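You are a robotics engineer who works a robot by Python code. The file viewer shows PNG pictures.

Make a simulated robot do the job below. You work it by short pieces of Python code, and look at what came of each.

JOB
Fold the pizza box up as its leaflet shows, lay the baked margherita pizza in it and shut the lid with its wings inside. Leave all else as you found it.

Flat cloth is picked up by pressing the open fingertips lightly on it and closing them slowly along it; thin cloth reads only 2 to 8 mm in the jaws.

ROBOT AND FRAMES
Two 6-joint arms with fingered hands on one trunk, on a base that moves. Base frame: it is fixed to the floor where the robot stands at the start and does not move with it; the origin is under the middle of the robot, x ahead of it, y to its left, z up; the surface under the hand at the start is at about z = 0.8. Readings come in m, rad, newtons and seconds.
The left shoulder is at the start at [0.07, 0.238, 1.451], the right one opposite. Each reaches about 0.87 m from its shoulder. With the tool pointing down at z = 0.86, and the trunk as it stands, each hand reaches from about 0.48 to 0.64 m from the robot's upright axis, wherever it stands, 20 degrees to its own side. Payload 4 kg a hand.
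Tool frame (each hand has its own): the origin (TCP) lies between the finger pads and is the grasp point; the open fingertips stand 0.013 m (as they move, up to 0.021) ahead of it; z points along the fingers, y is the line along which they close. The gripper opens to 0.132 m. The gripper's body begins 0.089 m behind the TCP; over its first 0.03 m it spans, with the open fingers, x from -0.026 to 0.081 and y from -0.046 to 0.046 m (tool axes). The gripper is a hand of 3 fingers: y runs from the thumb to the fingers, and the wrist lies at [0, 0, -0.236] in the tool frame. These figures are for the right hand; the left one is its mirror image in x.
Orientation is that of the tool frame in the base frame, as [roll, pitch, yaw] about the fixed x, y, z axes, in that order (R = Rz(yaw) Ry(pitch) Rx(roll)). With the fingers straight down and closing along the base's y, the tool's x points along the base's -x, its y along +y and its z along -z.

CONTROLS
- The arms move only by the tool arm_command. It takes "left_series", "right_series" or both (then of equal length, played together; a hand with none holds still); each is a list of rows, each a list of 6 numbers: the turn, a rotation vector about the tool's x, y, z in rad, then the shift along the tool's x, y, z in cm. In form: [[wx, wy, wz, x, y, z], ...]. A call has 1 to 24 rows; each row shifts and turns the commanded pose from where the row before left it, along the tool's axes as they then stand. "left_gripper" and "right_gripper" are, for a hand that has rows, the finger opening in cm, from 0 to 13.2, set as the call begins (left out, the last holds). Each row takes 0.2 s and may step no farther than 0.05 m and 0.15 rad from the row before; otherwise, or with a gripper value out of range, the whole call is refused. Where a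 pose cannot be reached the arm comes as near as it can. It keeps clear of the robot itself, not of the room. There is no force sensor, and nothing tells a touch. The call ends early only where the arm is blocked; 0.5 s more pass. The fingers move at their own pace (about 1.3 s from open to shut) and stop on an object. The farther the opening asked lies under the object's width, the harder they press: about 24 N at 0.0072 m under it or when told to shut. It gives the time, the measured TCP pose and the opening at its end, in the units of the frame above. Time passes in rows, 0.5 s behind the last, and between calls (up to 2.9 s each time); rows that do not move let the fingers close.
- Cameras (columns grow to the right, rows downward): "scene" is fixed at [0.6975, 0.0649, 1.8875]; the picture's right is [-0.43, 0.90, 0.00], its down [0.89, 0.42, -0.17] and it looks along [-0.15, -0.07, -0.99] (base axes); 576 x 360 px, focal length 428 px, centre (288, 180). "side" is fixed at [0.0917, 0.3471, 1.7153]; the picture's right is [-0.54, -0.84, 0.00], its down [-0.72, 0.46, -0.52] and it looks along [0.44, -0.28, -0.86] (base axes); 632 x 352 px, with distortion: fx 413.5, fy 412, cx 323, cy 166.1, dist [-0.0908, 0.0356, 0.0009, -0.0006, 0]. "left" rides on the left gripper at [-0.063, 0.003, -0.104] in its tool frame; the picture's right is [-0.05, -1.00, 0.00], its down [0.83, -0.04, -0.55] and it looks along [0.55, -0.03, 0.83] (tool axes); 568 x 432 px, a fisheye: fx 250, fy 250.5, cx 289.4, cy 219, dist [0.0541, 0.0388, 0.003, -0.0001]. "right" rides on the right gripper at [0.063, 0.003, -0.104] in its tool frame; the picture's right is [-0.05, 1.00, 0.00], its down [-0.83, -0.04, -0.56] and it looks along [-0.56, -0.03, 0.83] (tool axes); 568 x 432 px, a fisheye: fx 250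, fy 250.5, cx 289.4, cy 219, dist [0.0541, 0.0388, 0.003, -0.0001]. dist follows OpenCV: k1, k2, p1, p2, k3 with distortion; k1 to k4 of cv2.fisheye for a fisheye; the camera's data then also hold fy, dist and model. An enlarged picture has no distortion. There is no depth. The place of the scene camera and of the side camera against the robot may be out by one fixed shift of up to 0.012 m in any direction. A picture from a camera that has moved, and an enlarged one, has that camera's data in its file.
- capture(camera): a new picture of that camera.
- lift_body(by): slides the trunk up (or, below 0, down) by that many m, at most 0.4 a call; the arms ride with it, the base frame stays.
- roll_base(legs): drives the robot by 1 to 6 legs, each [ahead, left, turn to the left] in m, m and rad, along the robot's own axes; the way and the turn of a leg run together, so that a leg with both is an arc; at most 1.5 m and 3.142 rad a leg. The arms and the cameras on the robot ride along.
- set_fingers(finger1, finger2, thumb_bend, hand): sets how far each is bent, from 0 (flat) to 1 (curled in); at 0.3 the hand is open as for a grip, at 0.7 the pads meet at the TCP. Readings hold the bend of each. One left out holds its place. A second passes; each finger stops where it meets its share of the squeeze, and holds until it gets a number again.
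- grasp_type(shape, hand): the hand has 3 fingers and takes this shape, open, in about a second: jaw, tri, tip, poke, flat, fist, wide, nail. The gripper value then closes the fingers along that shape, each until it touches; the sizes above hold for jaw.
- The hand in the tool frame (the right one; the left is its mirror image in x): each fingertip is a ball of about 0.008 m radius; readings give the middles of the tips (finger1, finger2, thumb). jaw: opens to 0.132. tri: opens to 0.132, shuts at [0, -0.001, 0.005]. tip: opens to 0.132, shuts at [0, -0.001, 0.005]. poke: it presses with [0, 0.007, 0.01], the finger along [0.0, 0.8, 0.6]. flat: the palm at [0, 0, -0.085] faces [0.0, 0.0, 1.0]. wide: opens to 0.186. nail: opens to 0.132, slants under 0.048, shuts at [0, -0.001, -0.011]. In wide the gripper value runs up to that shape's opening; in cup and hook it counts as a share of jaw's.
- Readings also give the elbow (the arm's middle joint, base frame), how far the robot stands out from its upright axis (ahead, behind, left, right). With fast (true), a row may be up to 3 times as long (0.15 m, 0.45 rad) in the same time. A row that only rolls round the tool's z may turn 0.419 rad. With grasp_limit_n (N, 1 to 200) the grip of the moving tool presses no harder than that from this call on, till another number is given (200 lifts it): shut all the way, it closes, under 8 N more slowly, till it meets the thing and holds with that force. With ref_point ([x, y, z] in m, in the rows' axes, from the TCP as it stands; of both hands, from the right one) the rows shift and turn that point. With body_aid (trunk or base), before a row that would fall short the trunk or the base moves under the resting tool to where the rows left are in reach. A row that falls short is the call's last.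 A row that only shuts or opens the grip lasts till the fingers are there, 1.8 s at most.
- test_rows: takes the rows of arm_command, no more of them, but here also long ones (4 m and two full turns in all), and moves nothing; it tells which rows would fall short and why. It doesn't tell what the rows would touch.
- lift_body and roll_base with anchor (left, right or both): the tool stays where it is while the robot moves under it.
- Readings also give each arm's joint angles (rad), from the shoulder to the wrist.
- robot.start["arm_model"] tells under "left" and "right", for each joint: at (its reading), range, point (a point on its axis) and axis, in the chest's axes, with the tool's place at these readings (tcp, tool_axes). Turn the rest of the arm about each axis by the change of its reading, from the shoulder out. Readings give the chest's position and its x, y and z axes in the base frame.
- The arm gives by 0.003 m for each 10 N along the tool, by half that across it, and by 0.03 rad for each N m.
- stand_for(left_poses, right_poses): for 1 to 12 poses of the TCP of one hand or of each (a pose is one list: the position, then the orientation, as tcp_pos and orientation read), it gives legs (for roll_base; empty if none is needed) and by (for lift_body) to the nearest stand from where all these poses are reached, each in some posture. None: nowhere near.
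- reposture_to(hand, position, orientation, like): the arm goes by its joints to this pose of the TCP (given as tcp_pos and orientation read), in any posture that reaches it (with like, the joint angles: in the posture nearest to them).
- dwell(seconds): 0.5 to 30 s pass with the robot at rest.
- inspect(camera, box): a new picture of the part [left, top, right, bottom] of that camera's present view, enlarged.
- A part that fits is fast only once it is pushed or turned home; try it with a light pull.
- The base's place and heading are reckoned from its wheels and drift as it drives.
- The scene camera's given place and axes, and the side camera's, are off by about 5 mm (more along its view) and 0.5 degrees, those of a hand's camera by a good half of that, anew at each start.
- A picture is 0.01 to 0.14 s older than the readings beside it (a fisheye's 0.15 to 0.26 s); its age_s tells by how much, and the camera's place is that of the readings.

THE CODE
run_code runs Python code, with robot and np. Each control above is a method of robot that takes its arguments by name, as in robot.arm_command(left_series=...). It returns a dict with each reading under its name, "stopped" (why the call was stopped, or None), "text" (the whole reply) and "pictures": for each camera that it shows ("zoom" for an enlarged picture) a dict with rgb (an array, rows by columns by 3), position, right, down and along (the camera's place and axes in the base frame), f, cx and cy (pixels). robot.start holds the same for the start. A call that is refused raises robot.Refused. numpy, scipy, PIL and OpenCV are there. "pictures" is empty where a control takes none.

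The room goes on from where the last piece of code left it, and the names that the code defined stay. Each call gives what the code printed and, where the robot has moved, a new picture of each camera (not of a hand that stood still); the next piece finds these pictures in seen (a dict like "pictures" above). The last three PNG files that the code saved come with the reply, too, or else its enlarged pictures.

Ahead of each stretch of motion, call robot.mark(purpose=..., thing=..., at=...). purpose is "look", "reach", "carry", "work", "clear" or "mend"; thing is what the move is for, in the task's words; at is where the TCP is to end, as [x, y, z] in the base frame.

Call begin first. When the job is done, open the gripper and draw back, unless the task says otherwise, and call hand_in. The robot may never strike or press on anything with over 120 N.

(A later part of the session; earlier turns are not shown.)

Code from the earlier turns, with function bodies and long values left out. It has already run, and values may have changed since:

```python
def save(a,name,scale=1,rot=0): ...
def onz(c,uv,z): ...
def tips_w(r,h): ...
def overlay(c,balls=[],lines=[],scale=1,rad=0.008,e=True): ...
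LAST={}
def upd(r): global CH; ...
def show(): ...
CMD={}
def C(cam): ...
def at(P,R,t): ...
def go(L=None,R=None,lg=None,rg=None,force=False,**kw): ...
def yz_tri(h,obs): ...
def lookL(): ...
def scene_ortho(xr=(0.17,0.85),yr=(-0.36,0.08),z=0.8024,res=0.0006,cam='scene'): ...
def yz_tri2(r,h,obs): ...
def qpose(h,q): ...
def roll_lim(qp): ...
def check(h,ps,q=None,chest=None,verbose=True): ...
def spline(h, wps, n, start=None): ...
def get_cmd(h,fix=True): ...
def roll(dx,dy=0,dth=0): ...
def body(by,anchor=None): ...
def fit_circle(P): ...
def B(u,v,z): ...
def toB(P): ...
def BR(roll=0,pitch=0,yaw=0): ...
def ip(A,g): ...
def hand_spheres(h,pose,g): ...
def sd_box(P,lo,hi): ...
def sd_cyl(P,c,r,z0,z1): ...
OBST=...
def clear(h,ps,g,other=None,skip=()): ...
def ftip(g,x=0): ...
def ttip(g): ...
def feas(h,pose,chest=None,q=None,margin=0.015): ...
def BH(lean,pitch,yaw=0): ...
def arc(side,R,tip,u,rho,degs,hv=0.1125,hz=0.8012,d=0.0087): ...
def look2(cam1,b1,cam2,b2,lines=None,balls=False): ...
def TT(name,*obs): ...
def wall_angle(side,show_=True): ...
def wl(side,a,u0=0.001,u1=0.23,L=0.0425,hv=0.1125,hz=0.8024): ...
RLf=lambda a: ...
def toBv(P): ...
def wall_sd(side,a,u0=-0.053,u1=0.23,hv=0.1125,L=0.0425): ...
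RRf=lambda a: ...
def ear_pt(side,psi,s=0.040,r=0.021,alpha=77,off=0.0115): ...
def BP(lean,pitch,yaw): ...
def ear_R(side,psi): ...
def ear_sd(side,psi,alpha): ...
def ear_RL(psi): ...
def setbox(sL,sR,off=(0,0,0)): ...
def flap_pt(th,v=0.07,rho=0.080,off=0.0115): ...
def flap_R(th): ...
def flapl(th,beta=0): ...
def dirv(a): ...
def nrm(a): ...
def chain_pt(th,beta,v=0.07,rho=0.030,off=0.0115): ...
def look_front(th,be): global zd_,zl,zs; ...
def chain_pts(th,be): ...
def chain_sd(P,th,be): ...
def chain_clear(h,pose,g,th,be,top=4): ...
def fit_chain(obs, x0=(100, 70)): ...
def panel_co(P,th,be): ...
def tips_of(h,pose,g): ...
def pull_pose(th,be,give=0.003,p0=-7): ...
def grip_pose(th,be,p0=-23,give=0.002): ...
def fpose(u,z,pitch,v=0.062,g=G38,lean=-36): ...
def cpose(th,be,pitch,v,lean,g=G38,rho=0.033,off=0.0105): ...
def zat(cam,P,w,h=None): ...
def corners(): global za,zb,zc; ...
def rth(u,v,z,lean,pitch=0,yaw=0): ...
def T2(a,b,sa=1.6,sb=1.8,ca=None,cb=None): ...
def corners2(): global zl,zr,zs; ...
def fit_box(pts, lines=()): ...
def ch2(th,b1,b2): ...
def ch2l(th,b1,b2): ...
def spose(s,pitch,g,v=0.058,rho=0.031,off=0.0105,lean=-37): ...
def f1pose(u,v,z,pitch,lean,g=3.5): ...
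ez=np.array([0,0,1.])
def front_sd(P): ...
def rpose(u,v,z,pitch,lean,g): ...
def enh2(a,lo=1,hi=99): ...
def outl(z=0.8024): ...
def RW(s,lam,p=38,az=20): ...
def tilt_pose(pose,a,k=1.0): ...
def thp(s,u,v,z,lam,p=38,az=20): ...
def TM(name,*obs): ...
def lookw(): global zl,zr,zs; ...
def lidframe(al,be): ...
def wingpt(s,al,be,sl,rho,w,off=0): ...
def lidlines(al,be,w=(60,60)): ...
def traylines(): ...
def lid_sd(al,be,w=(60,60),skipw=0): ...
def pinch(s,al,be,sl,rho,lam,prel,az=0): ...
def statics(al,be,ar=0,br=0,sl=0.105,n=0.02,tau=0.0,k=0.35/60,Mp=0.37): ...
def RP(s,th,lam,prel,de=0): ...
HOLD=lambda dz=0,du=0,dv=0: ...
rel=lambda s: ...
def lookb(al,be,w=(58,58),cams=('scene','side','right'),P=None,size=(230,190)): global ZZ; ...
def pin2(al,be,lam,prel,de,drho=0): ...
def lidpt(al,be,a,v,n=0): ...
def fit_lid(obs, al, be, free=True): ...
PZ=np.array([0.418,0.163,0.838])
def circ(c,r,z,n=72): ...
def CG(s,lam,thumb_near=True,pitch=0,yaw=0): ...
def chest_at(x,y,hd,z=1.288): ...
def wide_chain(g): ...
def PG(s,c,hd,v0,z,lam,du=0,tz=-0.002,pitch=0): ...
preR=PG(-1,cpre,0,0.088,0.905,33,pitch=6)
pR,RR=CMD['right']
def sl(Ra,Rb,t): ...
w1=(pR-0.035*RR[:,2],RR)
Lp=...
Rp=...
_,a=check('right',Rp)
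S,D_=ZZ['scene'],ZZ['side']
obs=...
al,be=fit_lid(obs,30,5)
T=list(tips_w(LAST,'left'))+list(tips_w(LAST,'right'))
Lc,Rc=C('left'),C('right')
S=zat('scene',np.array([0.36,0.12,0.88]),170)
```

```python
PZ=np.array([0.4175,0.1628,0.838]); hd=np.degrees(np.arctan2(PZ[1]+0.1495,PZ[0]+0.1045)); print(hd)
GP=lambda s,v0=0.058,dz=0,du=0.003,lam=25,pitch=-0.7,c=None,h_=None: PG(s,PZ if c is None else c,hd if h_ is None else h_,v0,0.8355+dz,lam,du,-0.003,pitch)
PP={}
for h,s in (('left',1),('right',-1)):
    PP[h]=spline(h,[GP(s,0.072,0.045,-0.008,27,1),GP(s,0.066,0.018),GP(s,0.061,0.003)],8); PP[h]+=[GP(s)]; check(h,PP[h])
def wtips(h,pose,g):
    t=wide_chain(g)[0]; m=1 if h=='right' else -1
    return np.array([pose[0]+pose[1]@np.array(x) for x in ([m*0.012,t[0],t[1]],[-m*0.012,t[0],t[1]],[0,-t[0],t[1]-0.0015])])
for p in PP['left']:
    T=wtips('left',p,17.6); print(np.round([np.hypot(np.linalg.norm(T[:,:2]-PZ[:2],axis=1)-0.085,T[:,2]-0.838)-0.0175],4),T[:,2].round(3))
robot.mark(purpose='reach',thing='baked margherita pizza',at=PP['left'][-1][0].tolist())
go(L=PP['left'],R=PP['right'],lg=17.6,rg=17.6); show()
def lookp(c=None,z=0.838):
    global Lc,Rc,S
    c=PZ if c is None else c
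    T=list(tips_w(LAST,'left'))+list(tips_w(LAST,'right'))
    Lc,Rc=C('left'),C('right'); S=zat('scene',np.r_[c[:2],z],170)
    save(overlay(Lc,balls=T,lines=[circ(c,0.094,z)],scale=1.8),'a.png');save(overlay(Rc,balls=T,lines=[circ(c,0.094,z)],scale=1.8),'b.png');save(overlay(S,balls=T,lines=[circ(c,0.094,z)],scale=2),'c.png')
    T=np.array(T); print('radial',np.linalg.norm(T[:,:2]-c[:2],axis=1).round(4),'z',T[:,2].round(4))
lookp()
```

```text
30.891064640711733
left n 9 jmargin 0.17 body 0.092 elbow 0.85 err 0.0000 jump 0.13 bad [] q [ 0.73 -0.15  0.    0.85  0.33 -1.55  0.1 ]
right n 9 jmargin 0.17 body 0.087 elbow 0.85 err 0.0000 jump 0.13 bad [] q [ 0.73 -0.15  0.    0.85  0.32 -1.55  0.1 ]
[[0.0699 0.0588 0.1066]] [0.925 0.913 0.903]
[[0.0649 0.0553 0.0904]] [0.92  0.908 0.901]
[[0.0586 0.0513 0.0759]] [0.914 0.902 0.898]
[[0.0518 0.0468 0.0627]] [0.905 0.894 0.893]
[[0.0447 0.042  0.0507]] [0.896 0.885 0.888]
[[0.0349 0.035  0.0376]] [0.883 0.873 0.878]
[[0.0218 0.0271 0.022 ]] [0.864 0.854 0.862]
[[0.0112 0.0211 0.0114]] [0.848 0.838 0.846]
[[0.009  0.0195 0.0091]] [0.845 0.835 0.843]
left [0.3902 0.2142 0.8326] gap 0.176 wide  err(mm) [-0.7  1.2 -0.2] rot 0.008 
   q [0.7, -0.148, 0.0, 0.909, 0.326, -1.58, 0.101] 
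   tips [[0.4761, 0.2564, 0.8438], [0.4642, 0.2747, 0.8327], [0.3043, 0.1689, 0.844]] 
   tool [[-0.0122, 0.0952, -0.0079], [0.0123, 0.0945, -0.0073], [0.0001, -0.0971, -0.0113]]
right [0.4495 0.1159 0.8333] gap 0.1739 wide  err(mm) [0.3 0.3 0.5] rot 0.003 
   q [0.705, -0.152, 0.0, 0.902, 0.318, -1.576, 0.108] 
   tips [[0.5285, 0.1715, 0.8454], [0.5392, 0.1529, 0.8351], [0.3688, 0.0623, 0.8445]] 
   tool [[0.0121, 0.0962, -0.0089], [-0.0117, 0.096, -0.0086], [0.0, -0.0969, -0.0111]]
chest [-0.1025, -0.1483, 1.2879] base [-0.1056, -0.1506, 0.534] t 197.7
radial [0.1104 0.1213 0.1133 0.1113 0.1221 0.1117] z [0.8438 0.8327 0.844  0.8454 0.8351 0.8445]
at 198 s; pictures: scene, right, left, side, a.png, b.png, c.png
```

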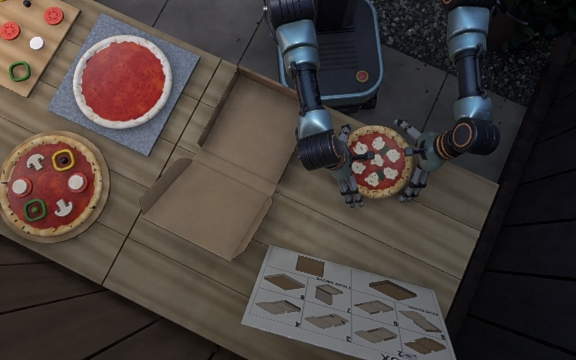

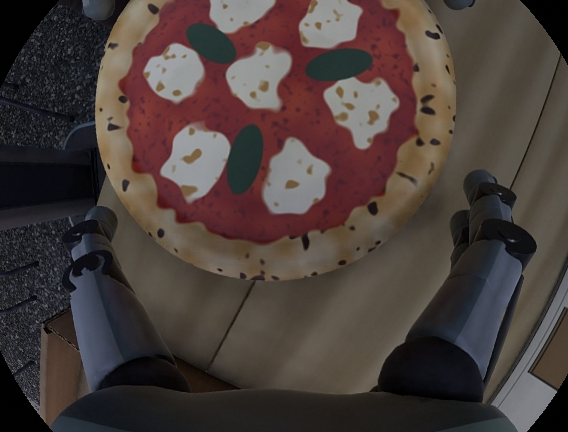

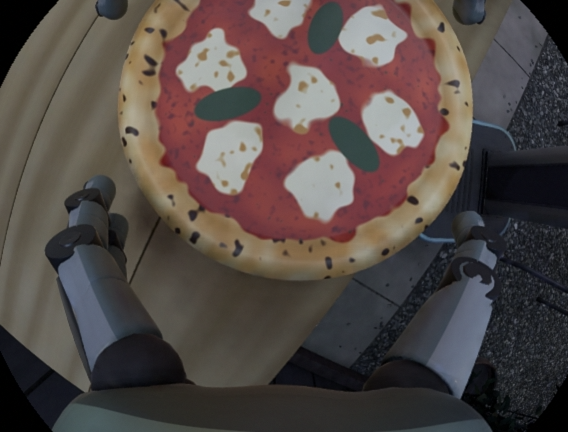

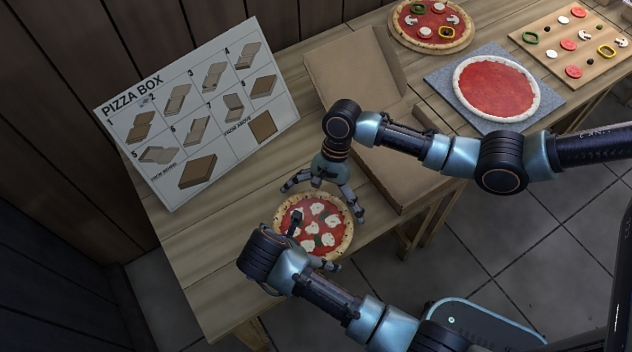

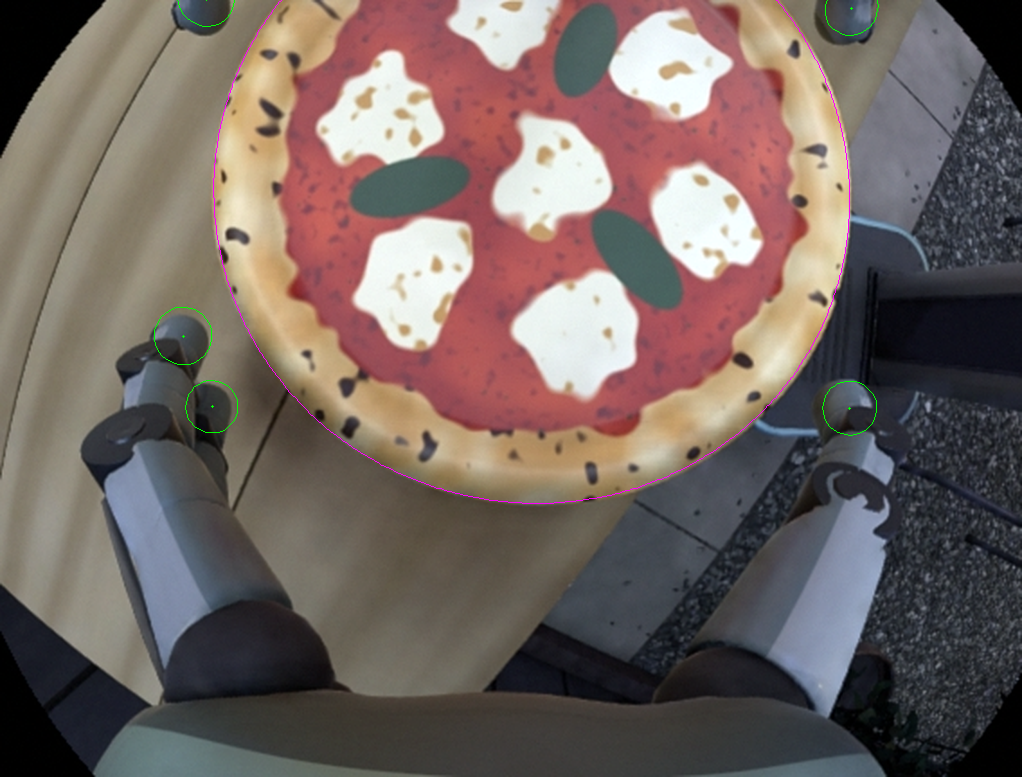

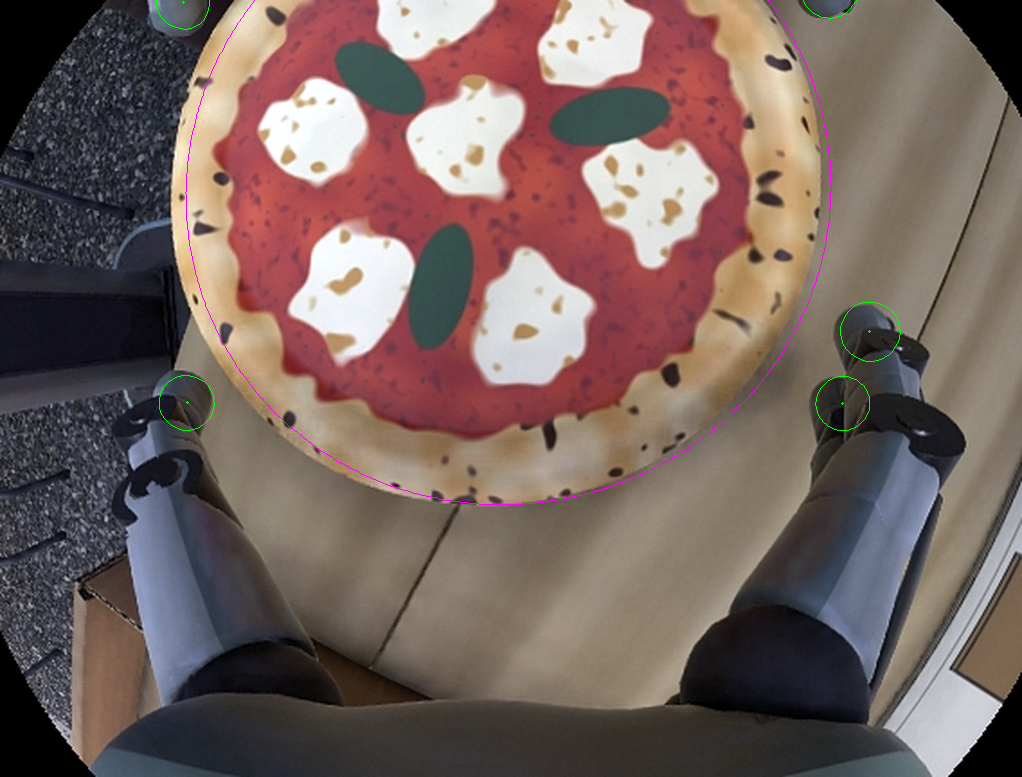

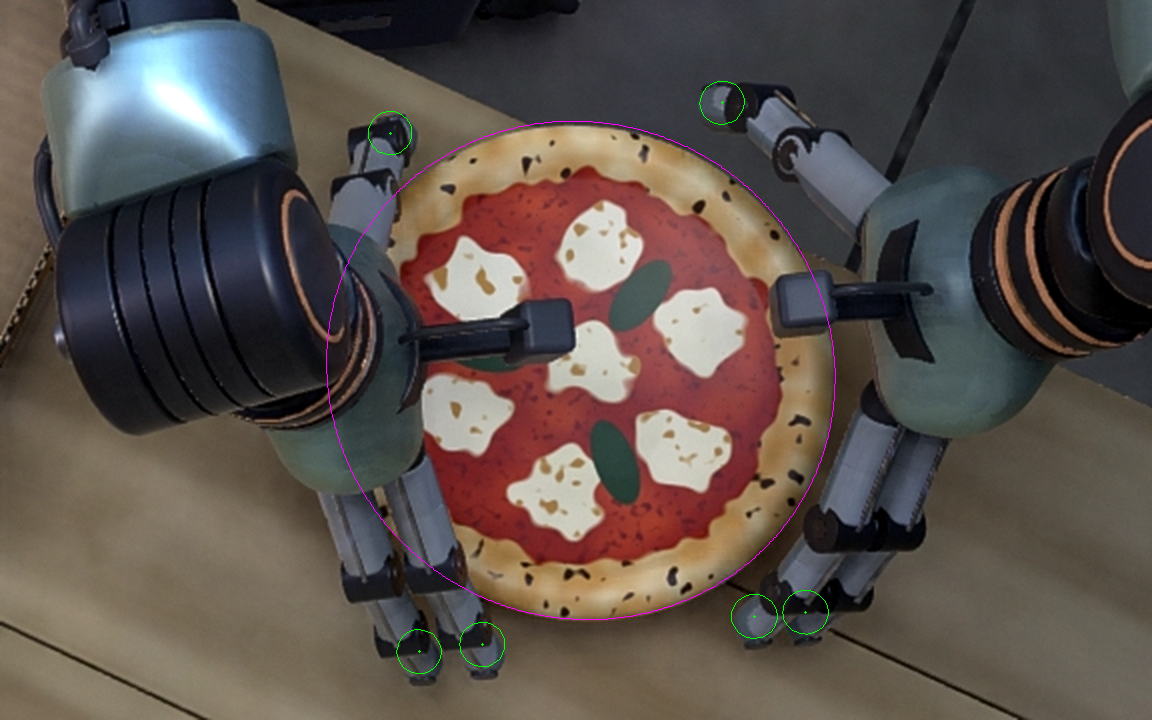

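```python
GL=GP(1,0.057,-0.001,0.003); GR=GP(-1,0.057,-0.002,0.0012)
robot.mark(purpose='reach',thing='baked margherita pizza',at=GL[0].tolist())
go(L=[GL]*7,R=[GR]*7,lg=14.5,rg=14.5,grasp_limit_n=10); show(); lookp()
```

```text
left [0.3907 0.2133 0.8331] gap 0.1441 wide  err(mm) [-0.7  1.2  1.3] rot 0.008 
   q [0.703, -0.148, 0.0, 0.902, 0.328, -1.578, 0.101] 
   tips [[0.468, 0.2465, 0.8362], [0.4519, 0.26, 0.825], [0.3186, 0.1718, 0.835]] 
   tool [[-0.0117, 0.0834, 0.001], [0.0111, 0.0766, 0.0027], [0.0007, -0.0832, -0.0013]]
right [0.4486 0.1155 0.8315] gap 0.1454 wide  err(mm) [ 1.5 -0.1  0.7] rot 0.002 
   q [0.696, -0.152, 0.0, 0.915, 0.316, -1.58, 0.11] 
   tips [[0.5161, 0.1689, 0.8363], [0.5213, 0.1479, 0.8231], [0.3769, 0.0728, 0.8323]] 
   tool [[0.0127, 0.0853, -0.0006], [-0.0117, 0.0791, 0.0028], [0.0, -0.0835, 0.0002]]
chest [-0.1026, -0.1484, 1.2879] base [-0.1056, -0.1506, 0.534] t 199.6
radial [0.0978 0.1031 0.0993 0.0988 0.1048 0.0988] z [0.8362 0.825  0.835  0.8363 0.8231 0.8323]
at 200 s; pictures: scene, right, left, side, a.png, b.png, c.png
```

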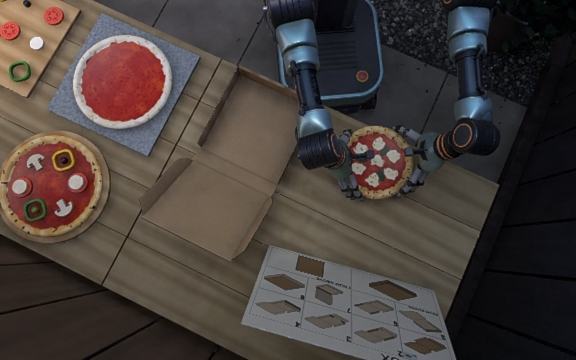

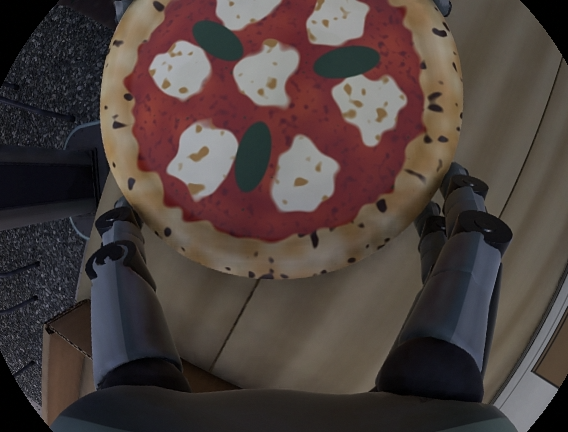

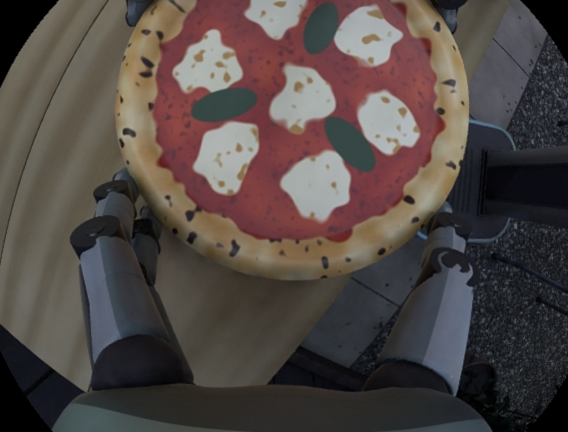

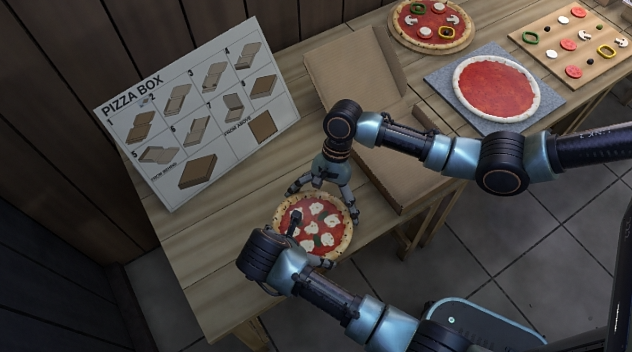

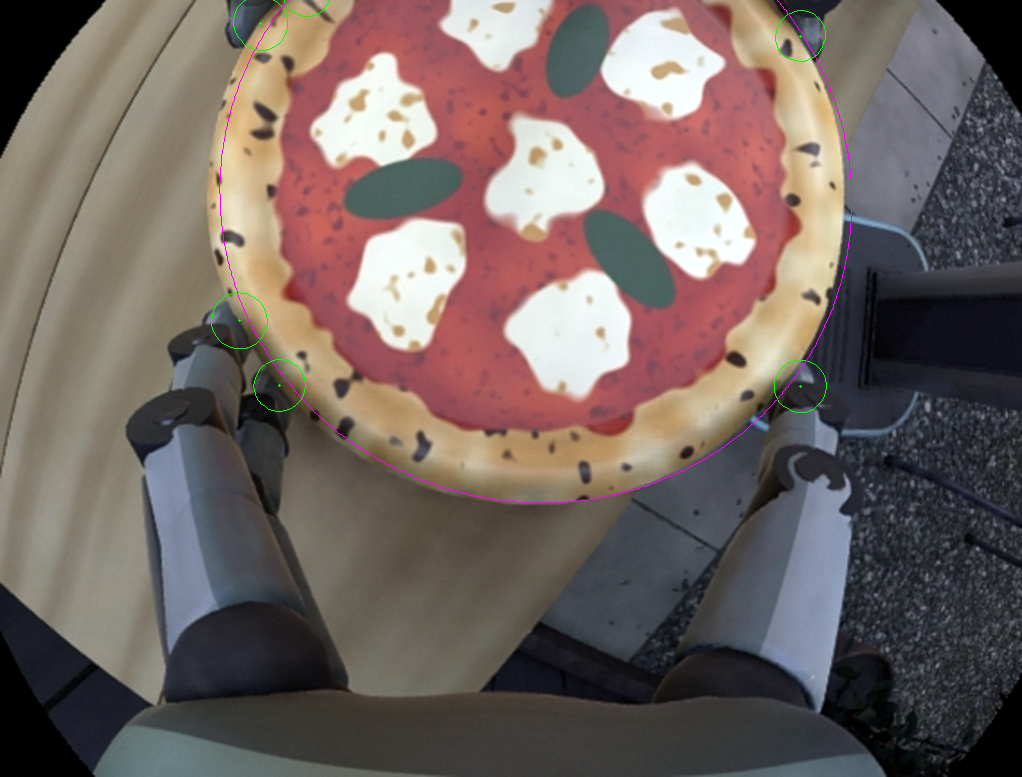

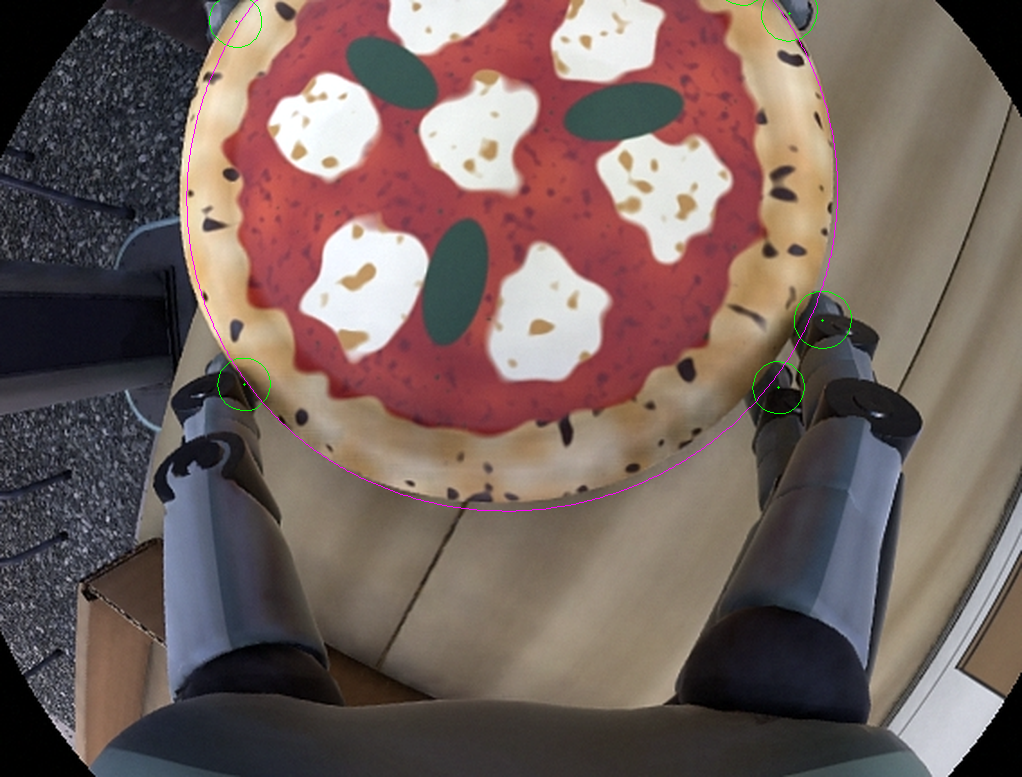

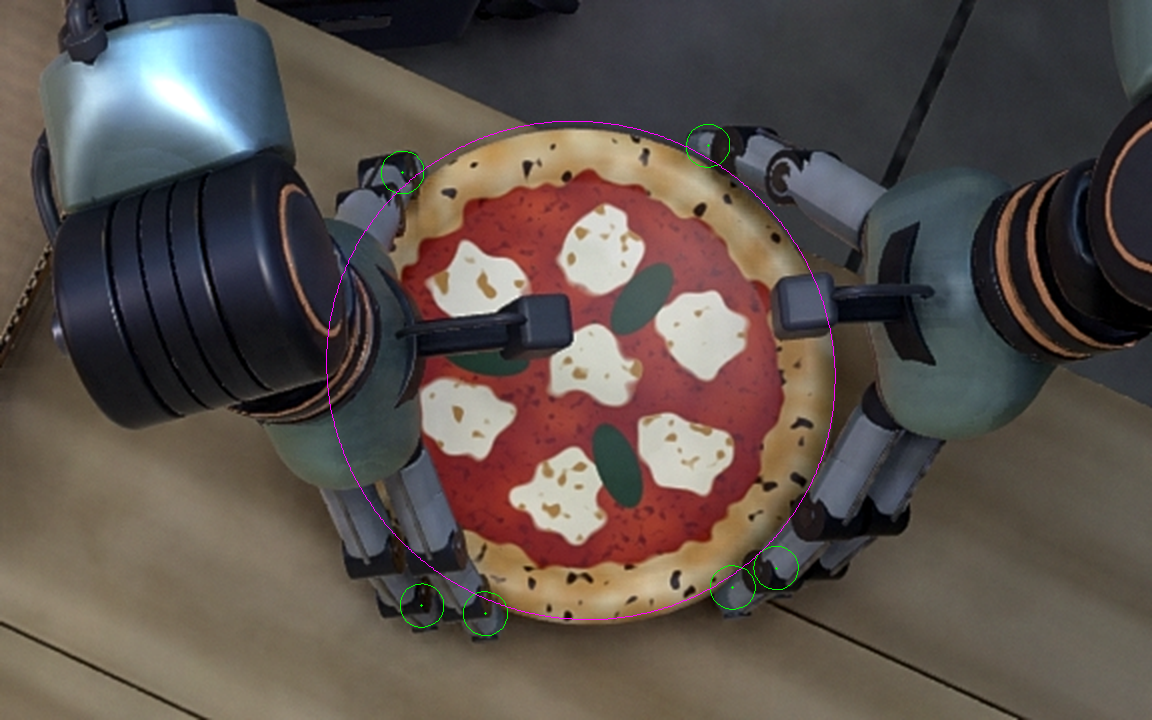

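```python
up=lambda P,d:(P[0]+np.array(d,float),P[1])
robot.mark(purpose='carry',thing='baked margherita pizza',at=(GL[0]+[0,0,0.015]).tolist())
go(L=[up(GL,[0,0,z]) for z in (0.003,0.008,0.015)],R=[up(GR,[0,0,z]) for z in (0.003,0.008,0.015)]); show(); PZ2=PZ+[0.0013,0.0008,0]; lookp(PZ2,0.853)
```

```text
left [0.3897 0.2123 0.845 ] gap 0.1462 wide  err(mm) [-1.7  0.2 -1.8] rot 0.003 
   q [0.698, -0.155, 0.0, 0.951, 0.314, -1.62, 0.12] 
   tips [[0.4664, 0.245, 0.8489], [0.4508, 0.2591, 0.8368], [0.3189, 0.1705, 0.846]] 
   tool [[-0.0123, 0.0826, 0.0001], [0.0111, 0.0766, 0.0027], [0.0004, -0.0822, 0.0]]
right [0.4487 0.1154 0.8455] gap 0.1454 wide  err(mm) [ 1.6 -0.2 -0.3] rot 0.005 
   q [0.691, -0.157, 0.0, 0.967, 0.311, -1.623, 0.126] 
   tips [[0.5157, 0.1685, 0.8491], [0.5213, 0.1477, 0.8379], [0.3769, 0.0728, 0.8462]] 
   tool [[0.0123, 0.0847, 0.0007], [-0.0113, 0.079, 0.0022], [0.0, -0.0835, 0.0002]]
chest [-0.1021, -0.1482, 1.2879] base [-0.1056, -0.1506, 0.534] t 200.7
radial [0.0943 0.1008 0.1001 0.097  0.1037 0.1   ] z [0.8489 0.8368 0.846  0.8491 0.8379 0.8462]
at 201 s; pictures: scene, right, left, side, a.png, b.png, c.png
```

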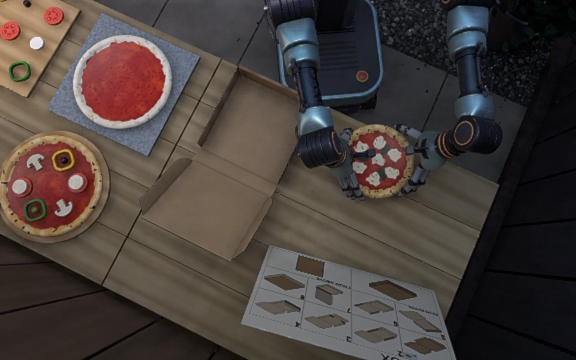

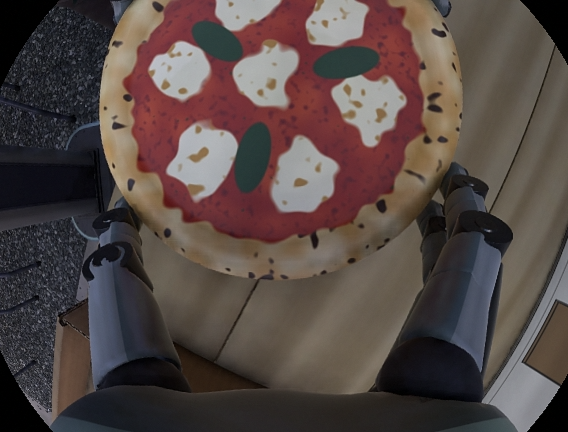

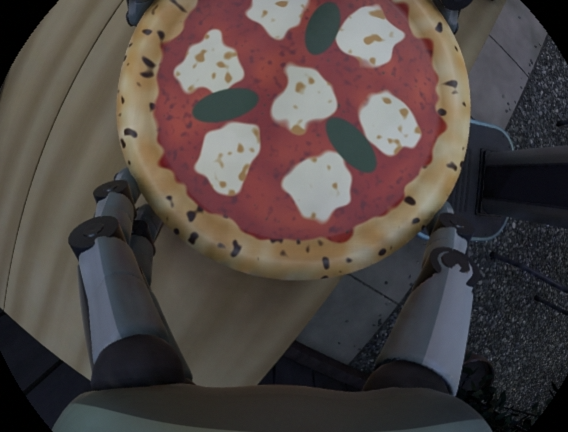

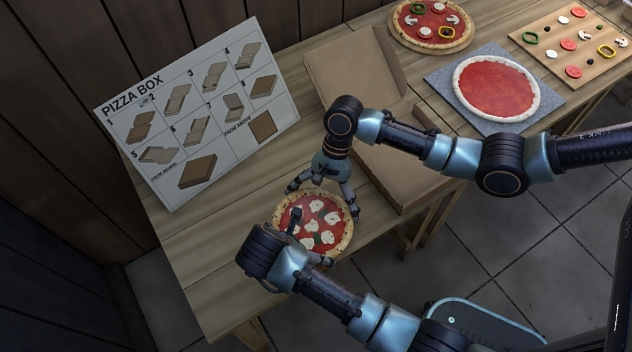

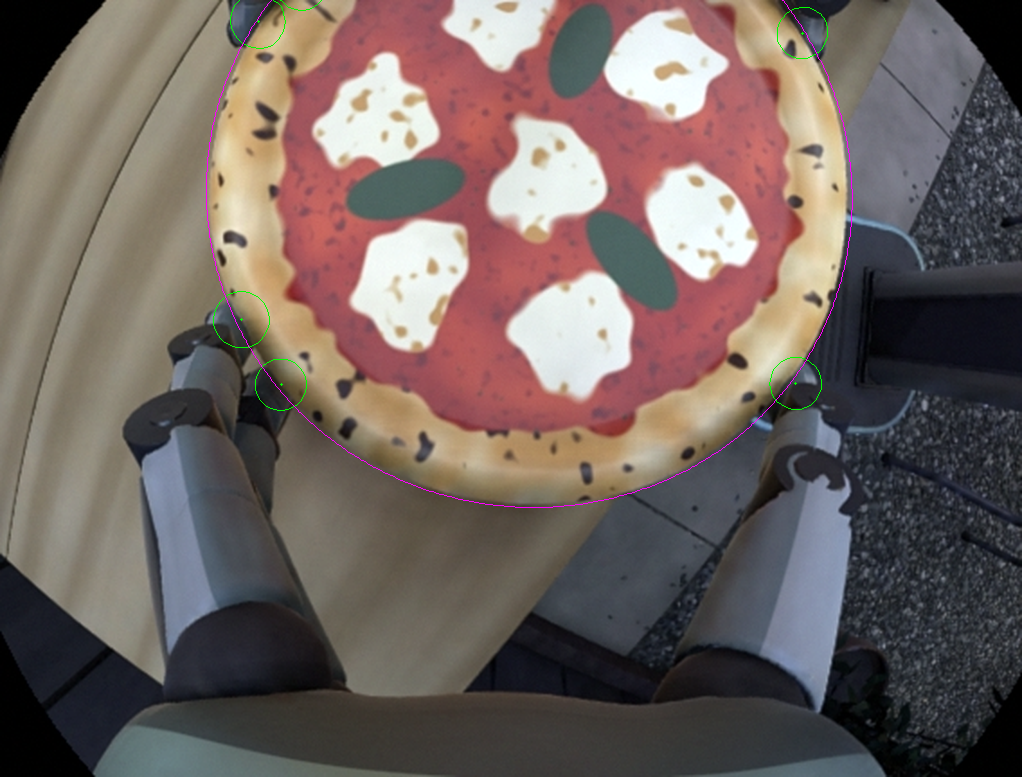

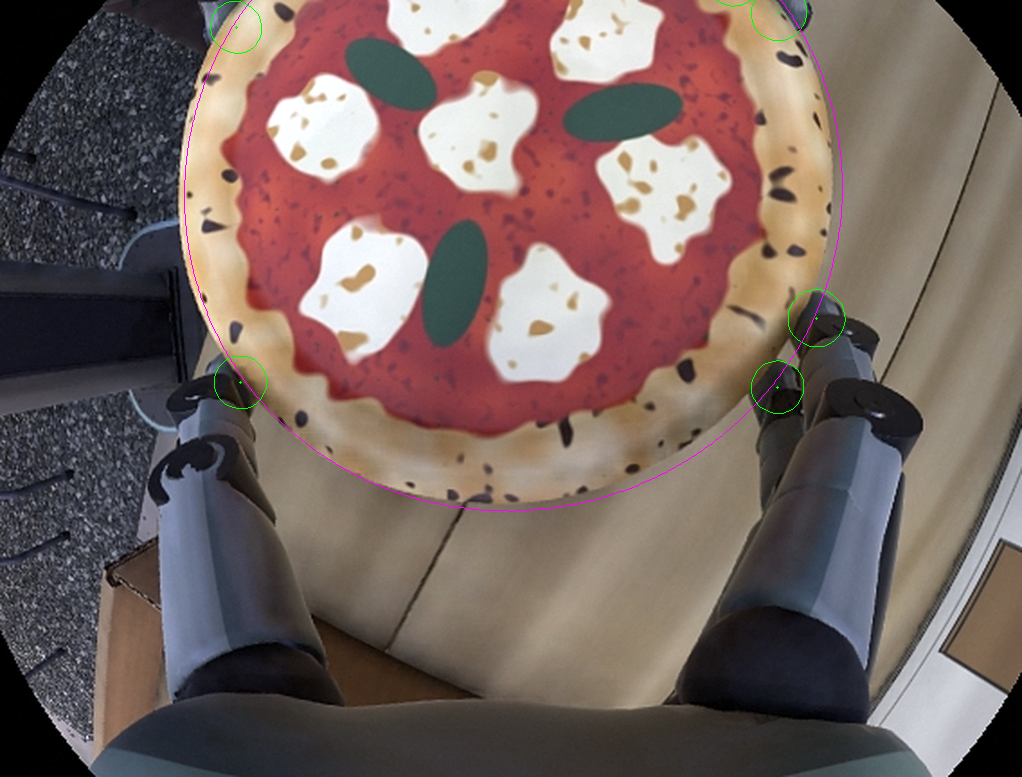

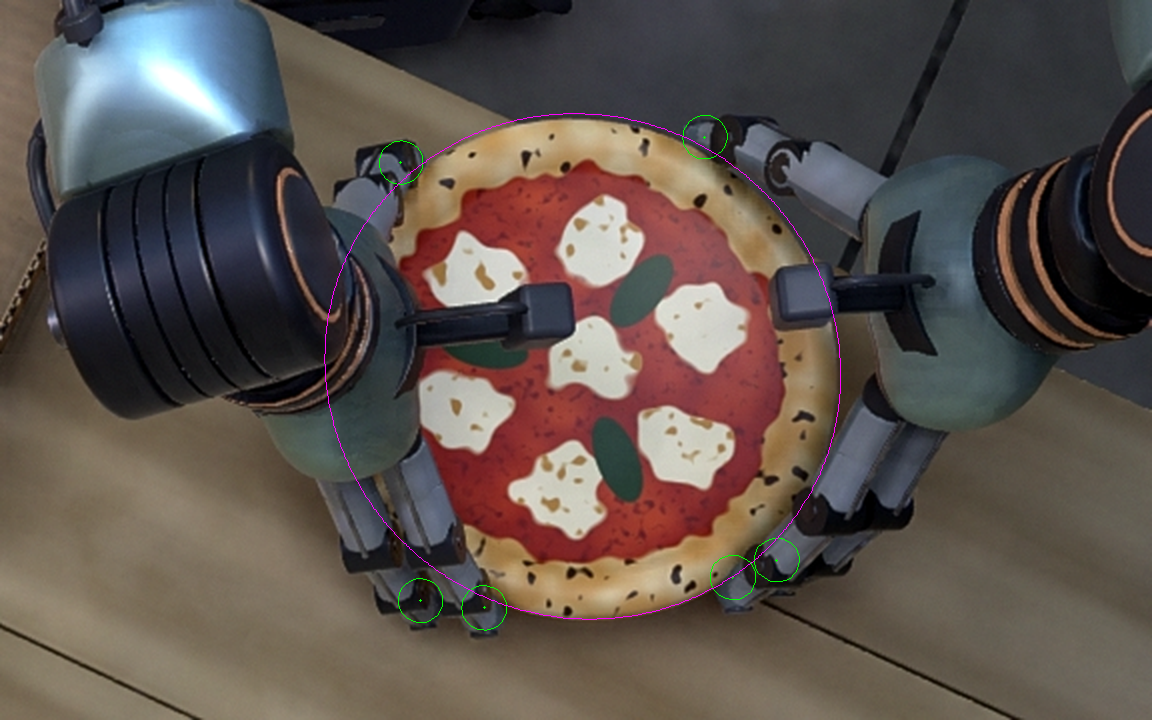

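```python
er=np.array([np.cos(np.radians(hd)),np.sin(np.radians(hd)),0])
D=[(0.024,0.002),(0.034,0.009),(0.043,0.019),(0.049,0.030),(0.052,0.038),(0.053,0.041)]
Lp=[up(GL,z*ez-d*er) for z,d in D]; Rp=[up(GR,z*ez-d*er) for z,d in D]
check('left',Lp);check('right',Rp)
robot.mark(purpose='carry',thing='baked margherita pizza',at=[0.465,-0.091,0.885])
go(L=Lp,R=Rp); print(LAST['left_finger_gap'],LAST['right_finger_gap'])
chk=C('left'); ref=Lc
dif=np.abs(chk['rgb'][40:240,170:420].astype(float)-ref['rgb'][40:240,170:420]).mean(); print('picture change',dif)
if dif<12:
    rel0=np.linalg.inv(CMD['left'][1])@(CMD['right'][0]-CMD['left'][0])
    roll(0,0,-0.533); show()
    PC=(CMD['left'][0]+CMD['right'][0])/2; print(PC,toB(PC),rel0,np.linalg.inv(CMD['left'][1])@(CMD['right'][0]-CMD['left'][0]))
    T=list(tips_w(LAST,'left'))+list(tips_w(LAST,'right'))
    Lc,Rc=C('left'),C('right'); S=zat('scene',B(0.12,0,0.85),200); ln=traylines()+lidlines(35,3.7,(58,58))+[circ(PC-[0.002,0,0],0.094,0.890)]
    save(overlay(Lc,lines=ln,scale=1.8),'a.png');save(overlay(Rc,lines=ln,scale=1.8),'b.png');save(overlay(S,balls=T,lines=ln,scale=2),'c.png')
```

```text
left n 6 jmargin 0.19 body 0.038 elbow 0.97 err 0.0000 jump 0.09 bad [] q [ 0.57 -0.19  0.    1.29  0.29 -1.82  0.18]
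right n 6 jmargin 0.19 body 0.034 elbow 0.98 err 0.0000 jump 0.09 bad [] q [ 0.56 -0.19  0.    1.29  0.28 -1.82  0.18]
0.1448 0.1453
picture change 2.5214666666666665
left robot cmd - mine (mm) [ 0.3  0.3 -0. ] rot [-0.0004 -0.0007  0.0007]
right robot cmd - mine (mm) [0.2 0.8 0.3] rot [-0.0008 -0.0017 -0.0007]
left [ 0.4651 -0.0899  0.8842] gap 0.1451 wide  err(mm) [-0.3 -0.3  0. ] rot 0.001 
   q [0.557, -0.19, 0.0, 1.309, 0.281, -1.829, 0.178] 
   tips [[0.5483, -0.1009, 0.8871], [0.5436, -0.0794, 0.8767], [0.3815, -0.0901, 0.886]] 
   tool [[-0.0121, 0.0831, 0.0011], [0.0118, 0.0787, 0.0016], [0.0, -0.0836, -0.0007]]
right [ 0.4648 -0.2048  0.8832] gap 0.1453 wide  err(mm) [-0.2 -0.8 -0.3] rot 0.002 
   q [0.548, -0.19, 0.0, 1.319, 0.281, -1.829, 0.18] 
   tips [[0.5486, -0.1934, 0.8868], [0.5437, -0.2138, 0.8754], [0.3813, -0.2051, 0.8841]] 
   tool [[0.012, 0.0838, 0.0004], [-0.0113, 0.079, 0.0022], [0.0, -0.0835, 0.0002]]
chest [-0.1013, -0.1516, 1.2874] base [-0.1088, -0.148, 0.005] t 204.1
[ 0.4652 -0.1468  0.8838] [0.1236 0.0006 0.8838] [-0.1006 -0.0018  0.048 ] [-0.1035 -0.0011  0.0487]
at 204 s; pictures: scene, right, left, side, a.png, b.png, c.png
```

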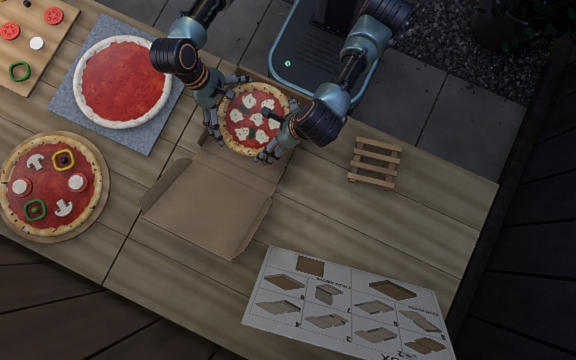

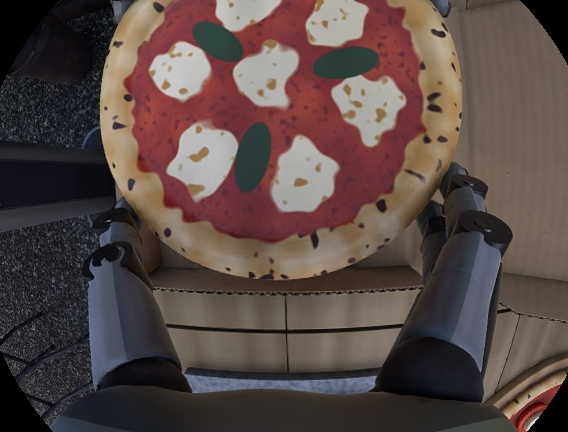

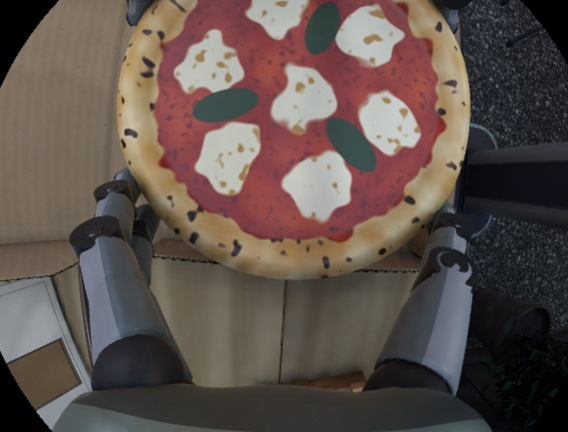

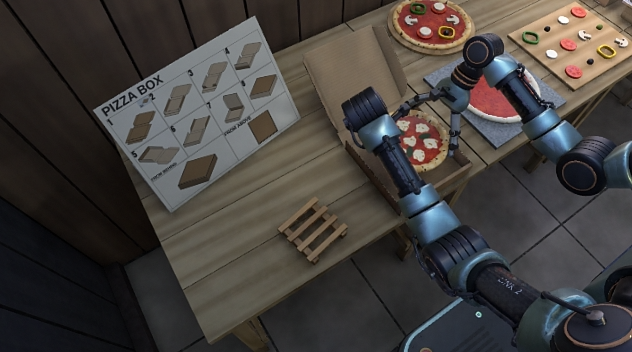

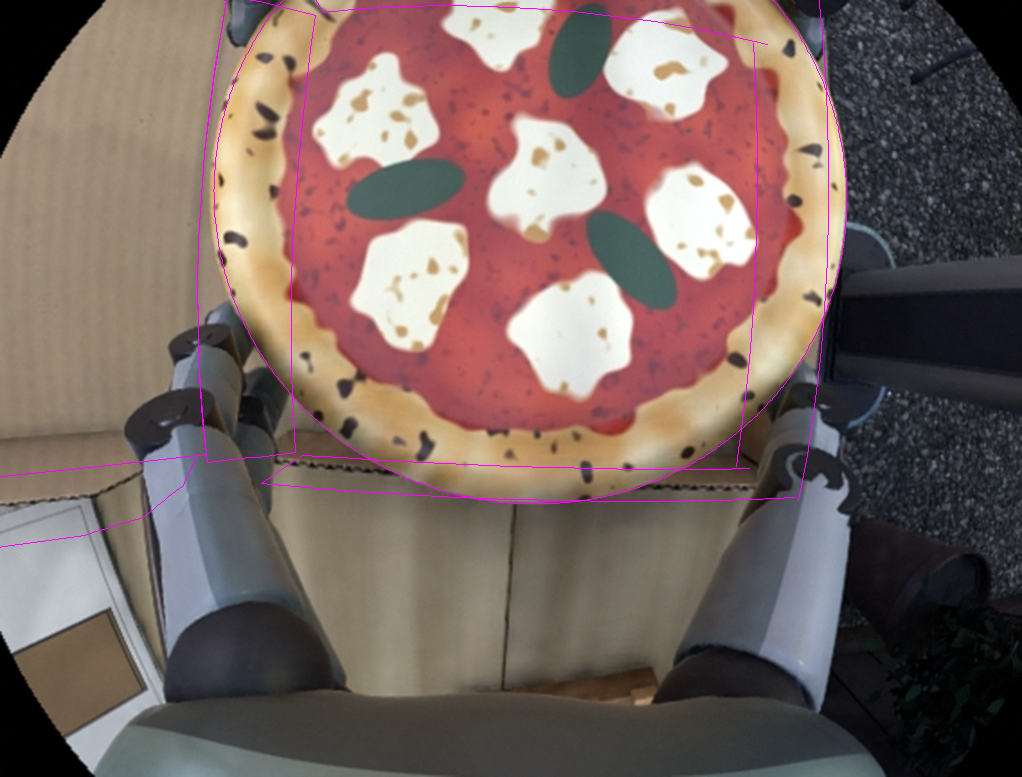

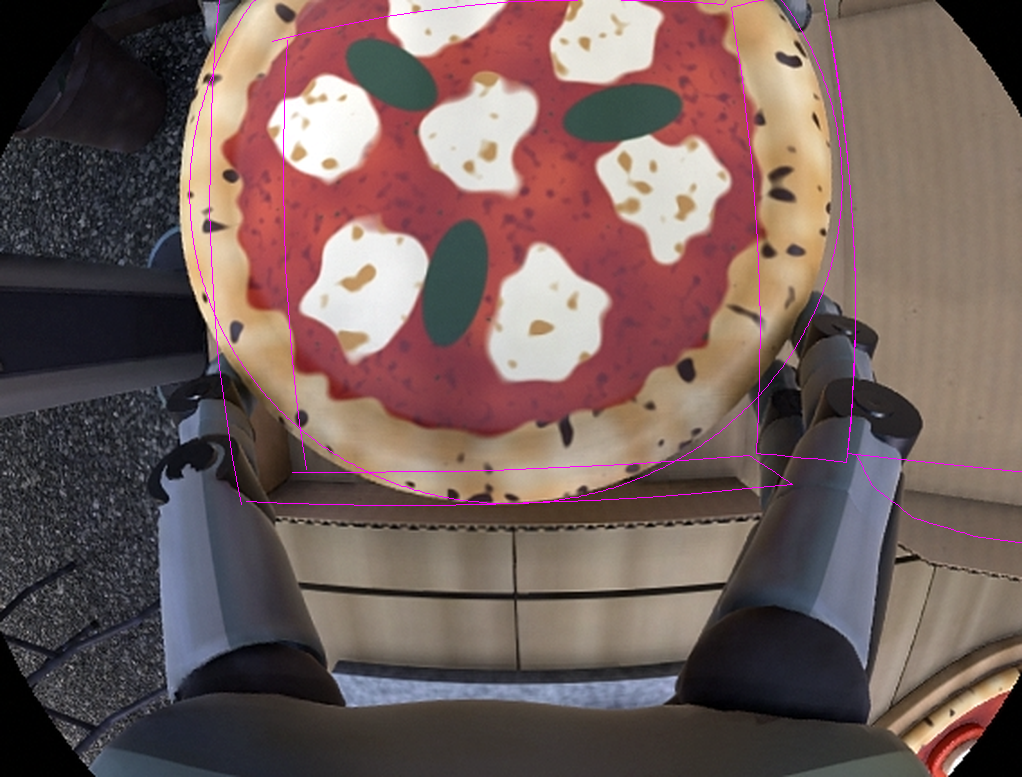

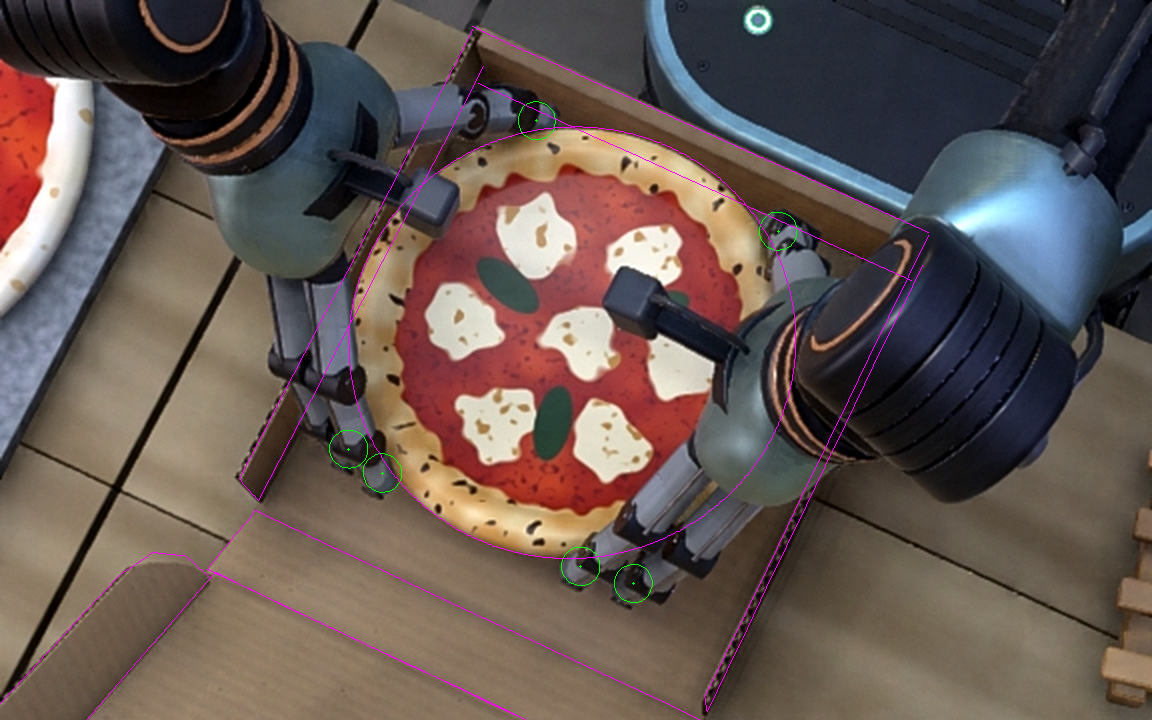

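```python
S=zat('scene',B(0.12,0,0.87),140,130); D_=zat('side',B(0.10,-0.03,0.87),110,100)
Pc=PC-[0.002,0,0]
ln=traylines()+[circ(Pc,0.094,0.890)]
save(overlay(S,balls=T,lines=ln,scale=2.2),'a.png'); save(overlay(D_,balls=T,lines=ln,scale=2.2),'b.png')
L2,R2=C('left'),C('right'); print(L2['position']-Lc['position'],L2['along']-Lc['along'],R2['position']-Rc['position'])
for c,px in ((Lc,[(300,463),(370,470),(680,487),(750,487)]),(Rc,[(290,520),(500,526),(740,517)])):
    print([toB(onz(c,np.array(p)/1.8,0.8445))[:2].round(4).tolist() for p in px])
print(toB(onz(Lc,np.array((510,600))/1.8,0.8)),toB(onz(Rc,np.array((516,596))/1.8,0.8)))
sc=C('scene'); 
```

```text
[0. 0. 0.] [0. 0. 0.] [0. 0. 0.]
[[0.2098, 0.102], [0.1802, 0.1029], [0.0574, 0.1061], [0.0249, 0.1066]]
[[0.0214, -0.1198], [0.1105, -0.1213], [0.2058, -0.1241]]
[0.1224 0.1895 0.8   ] [ 0.1112 -0.1834  0.8   ]
at 204 s; pictures: a.png, b.png
```

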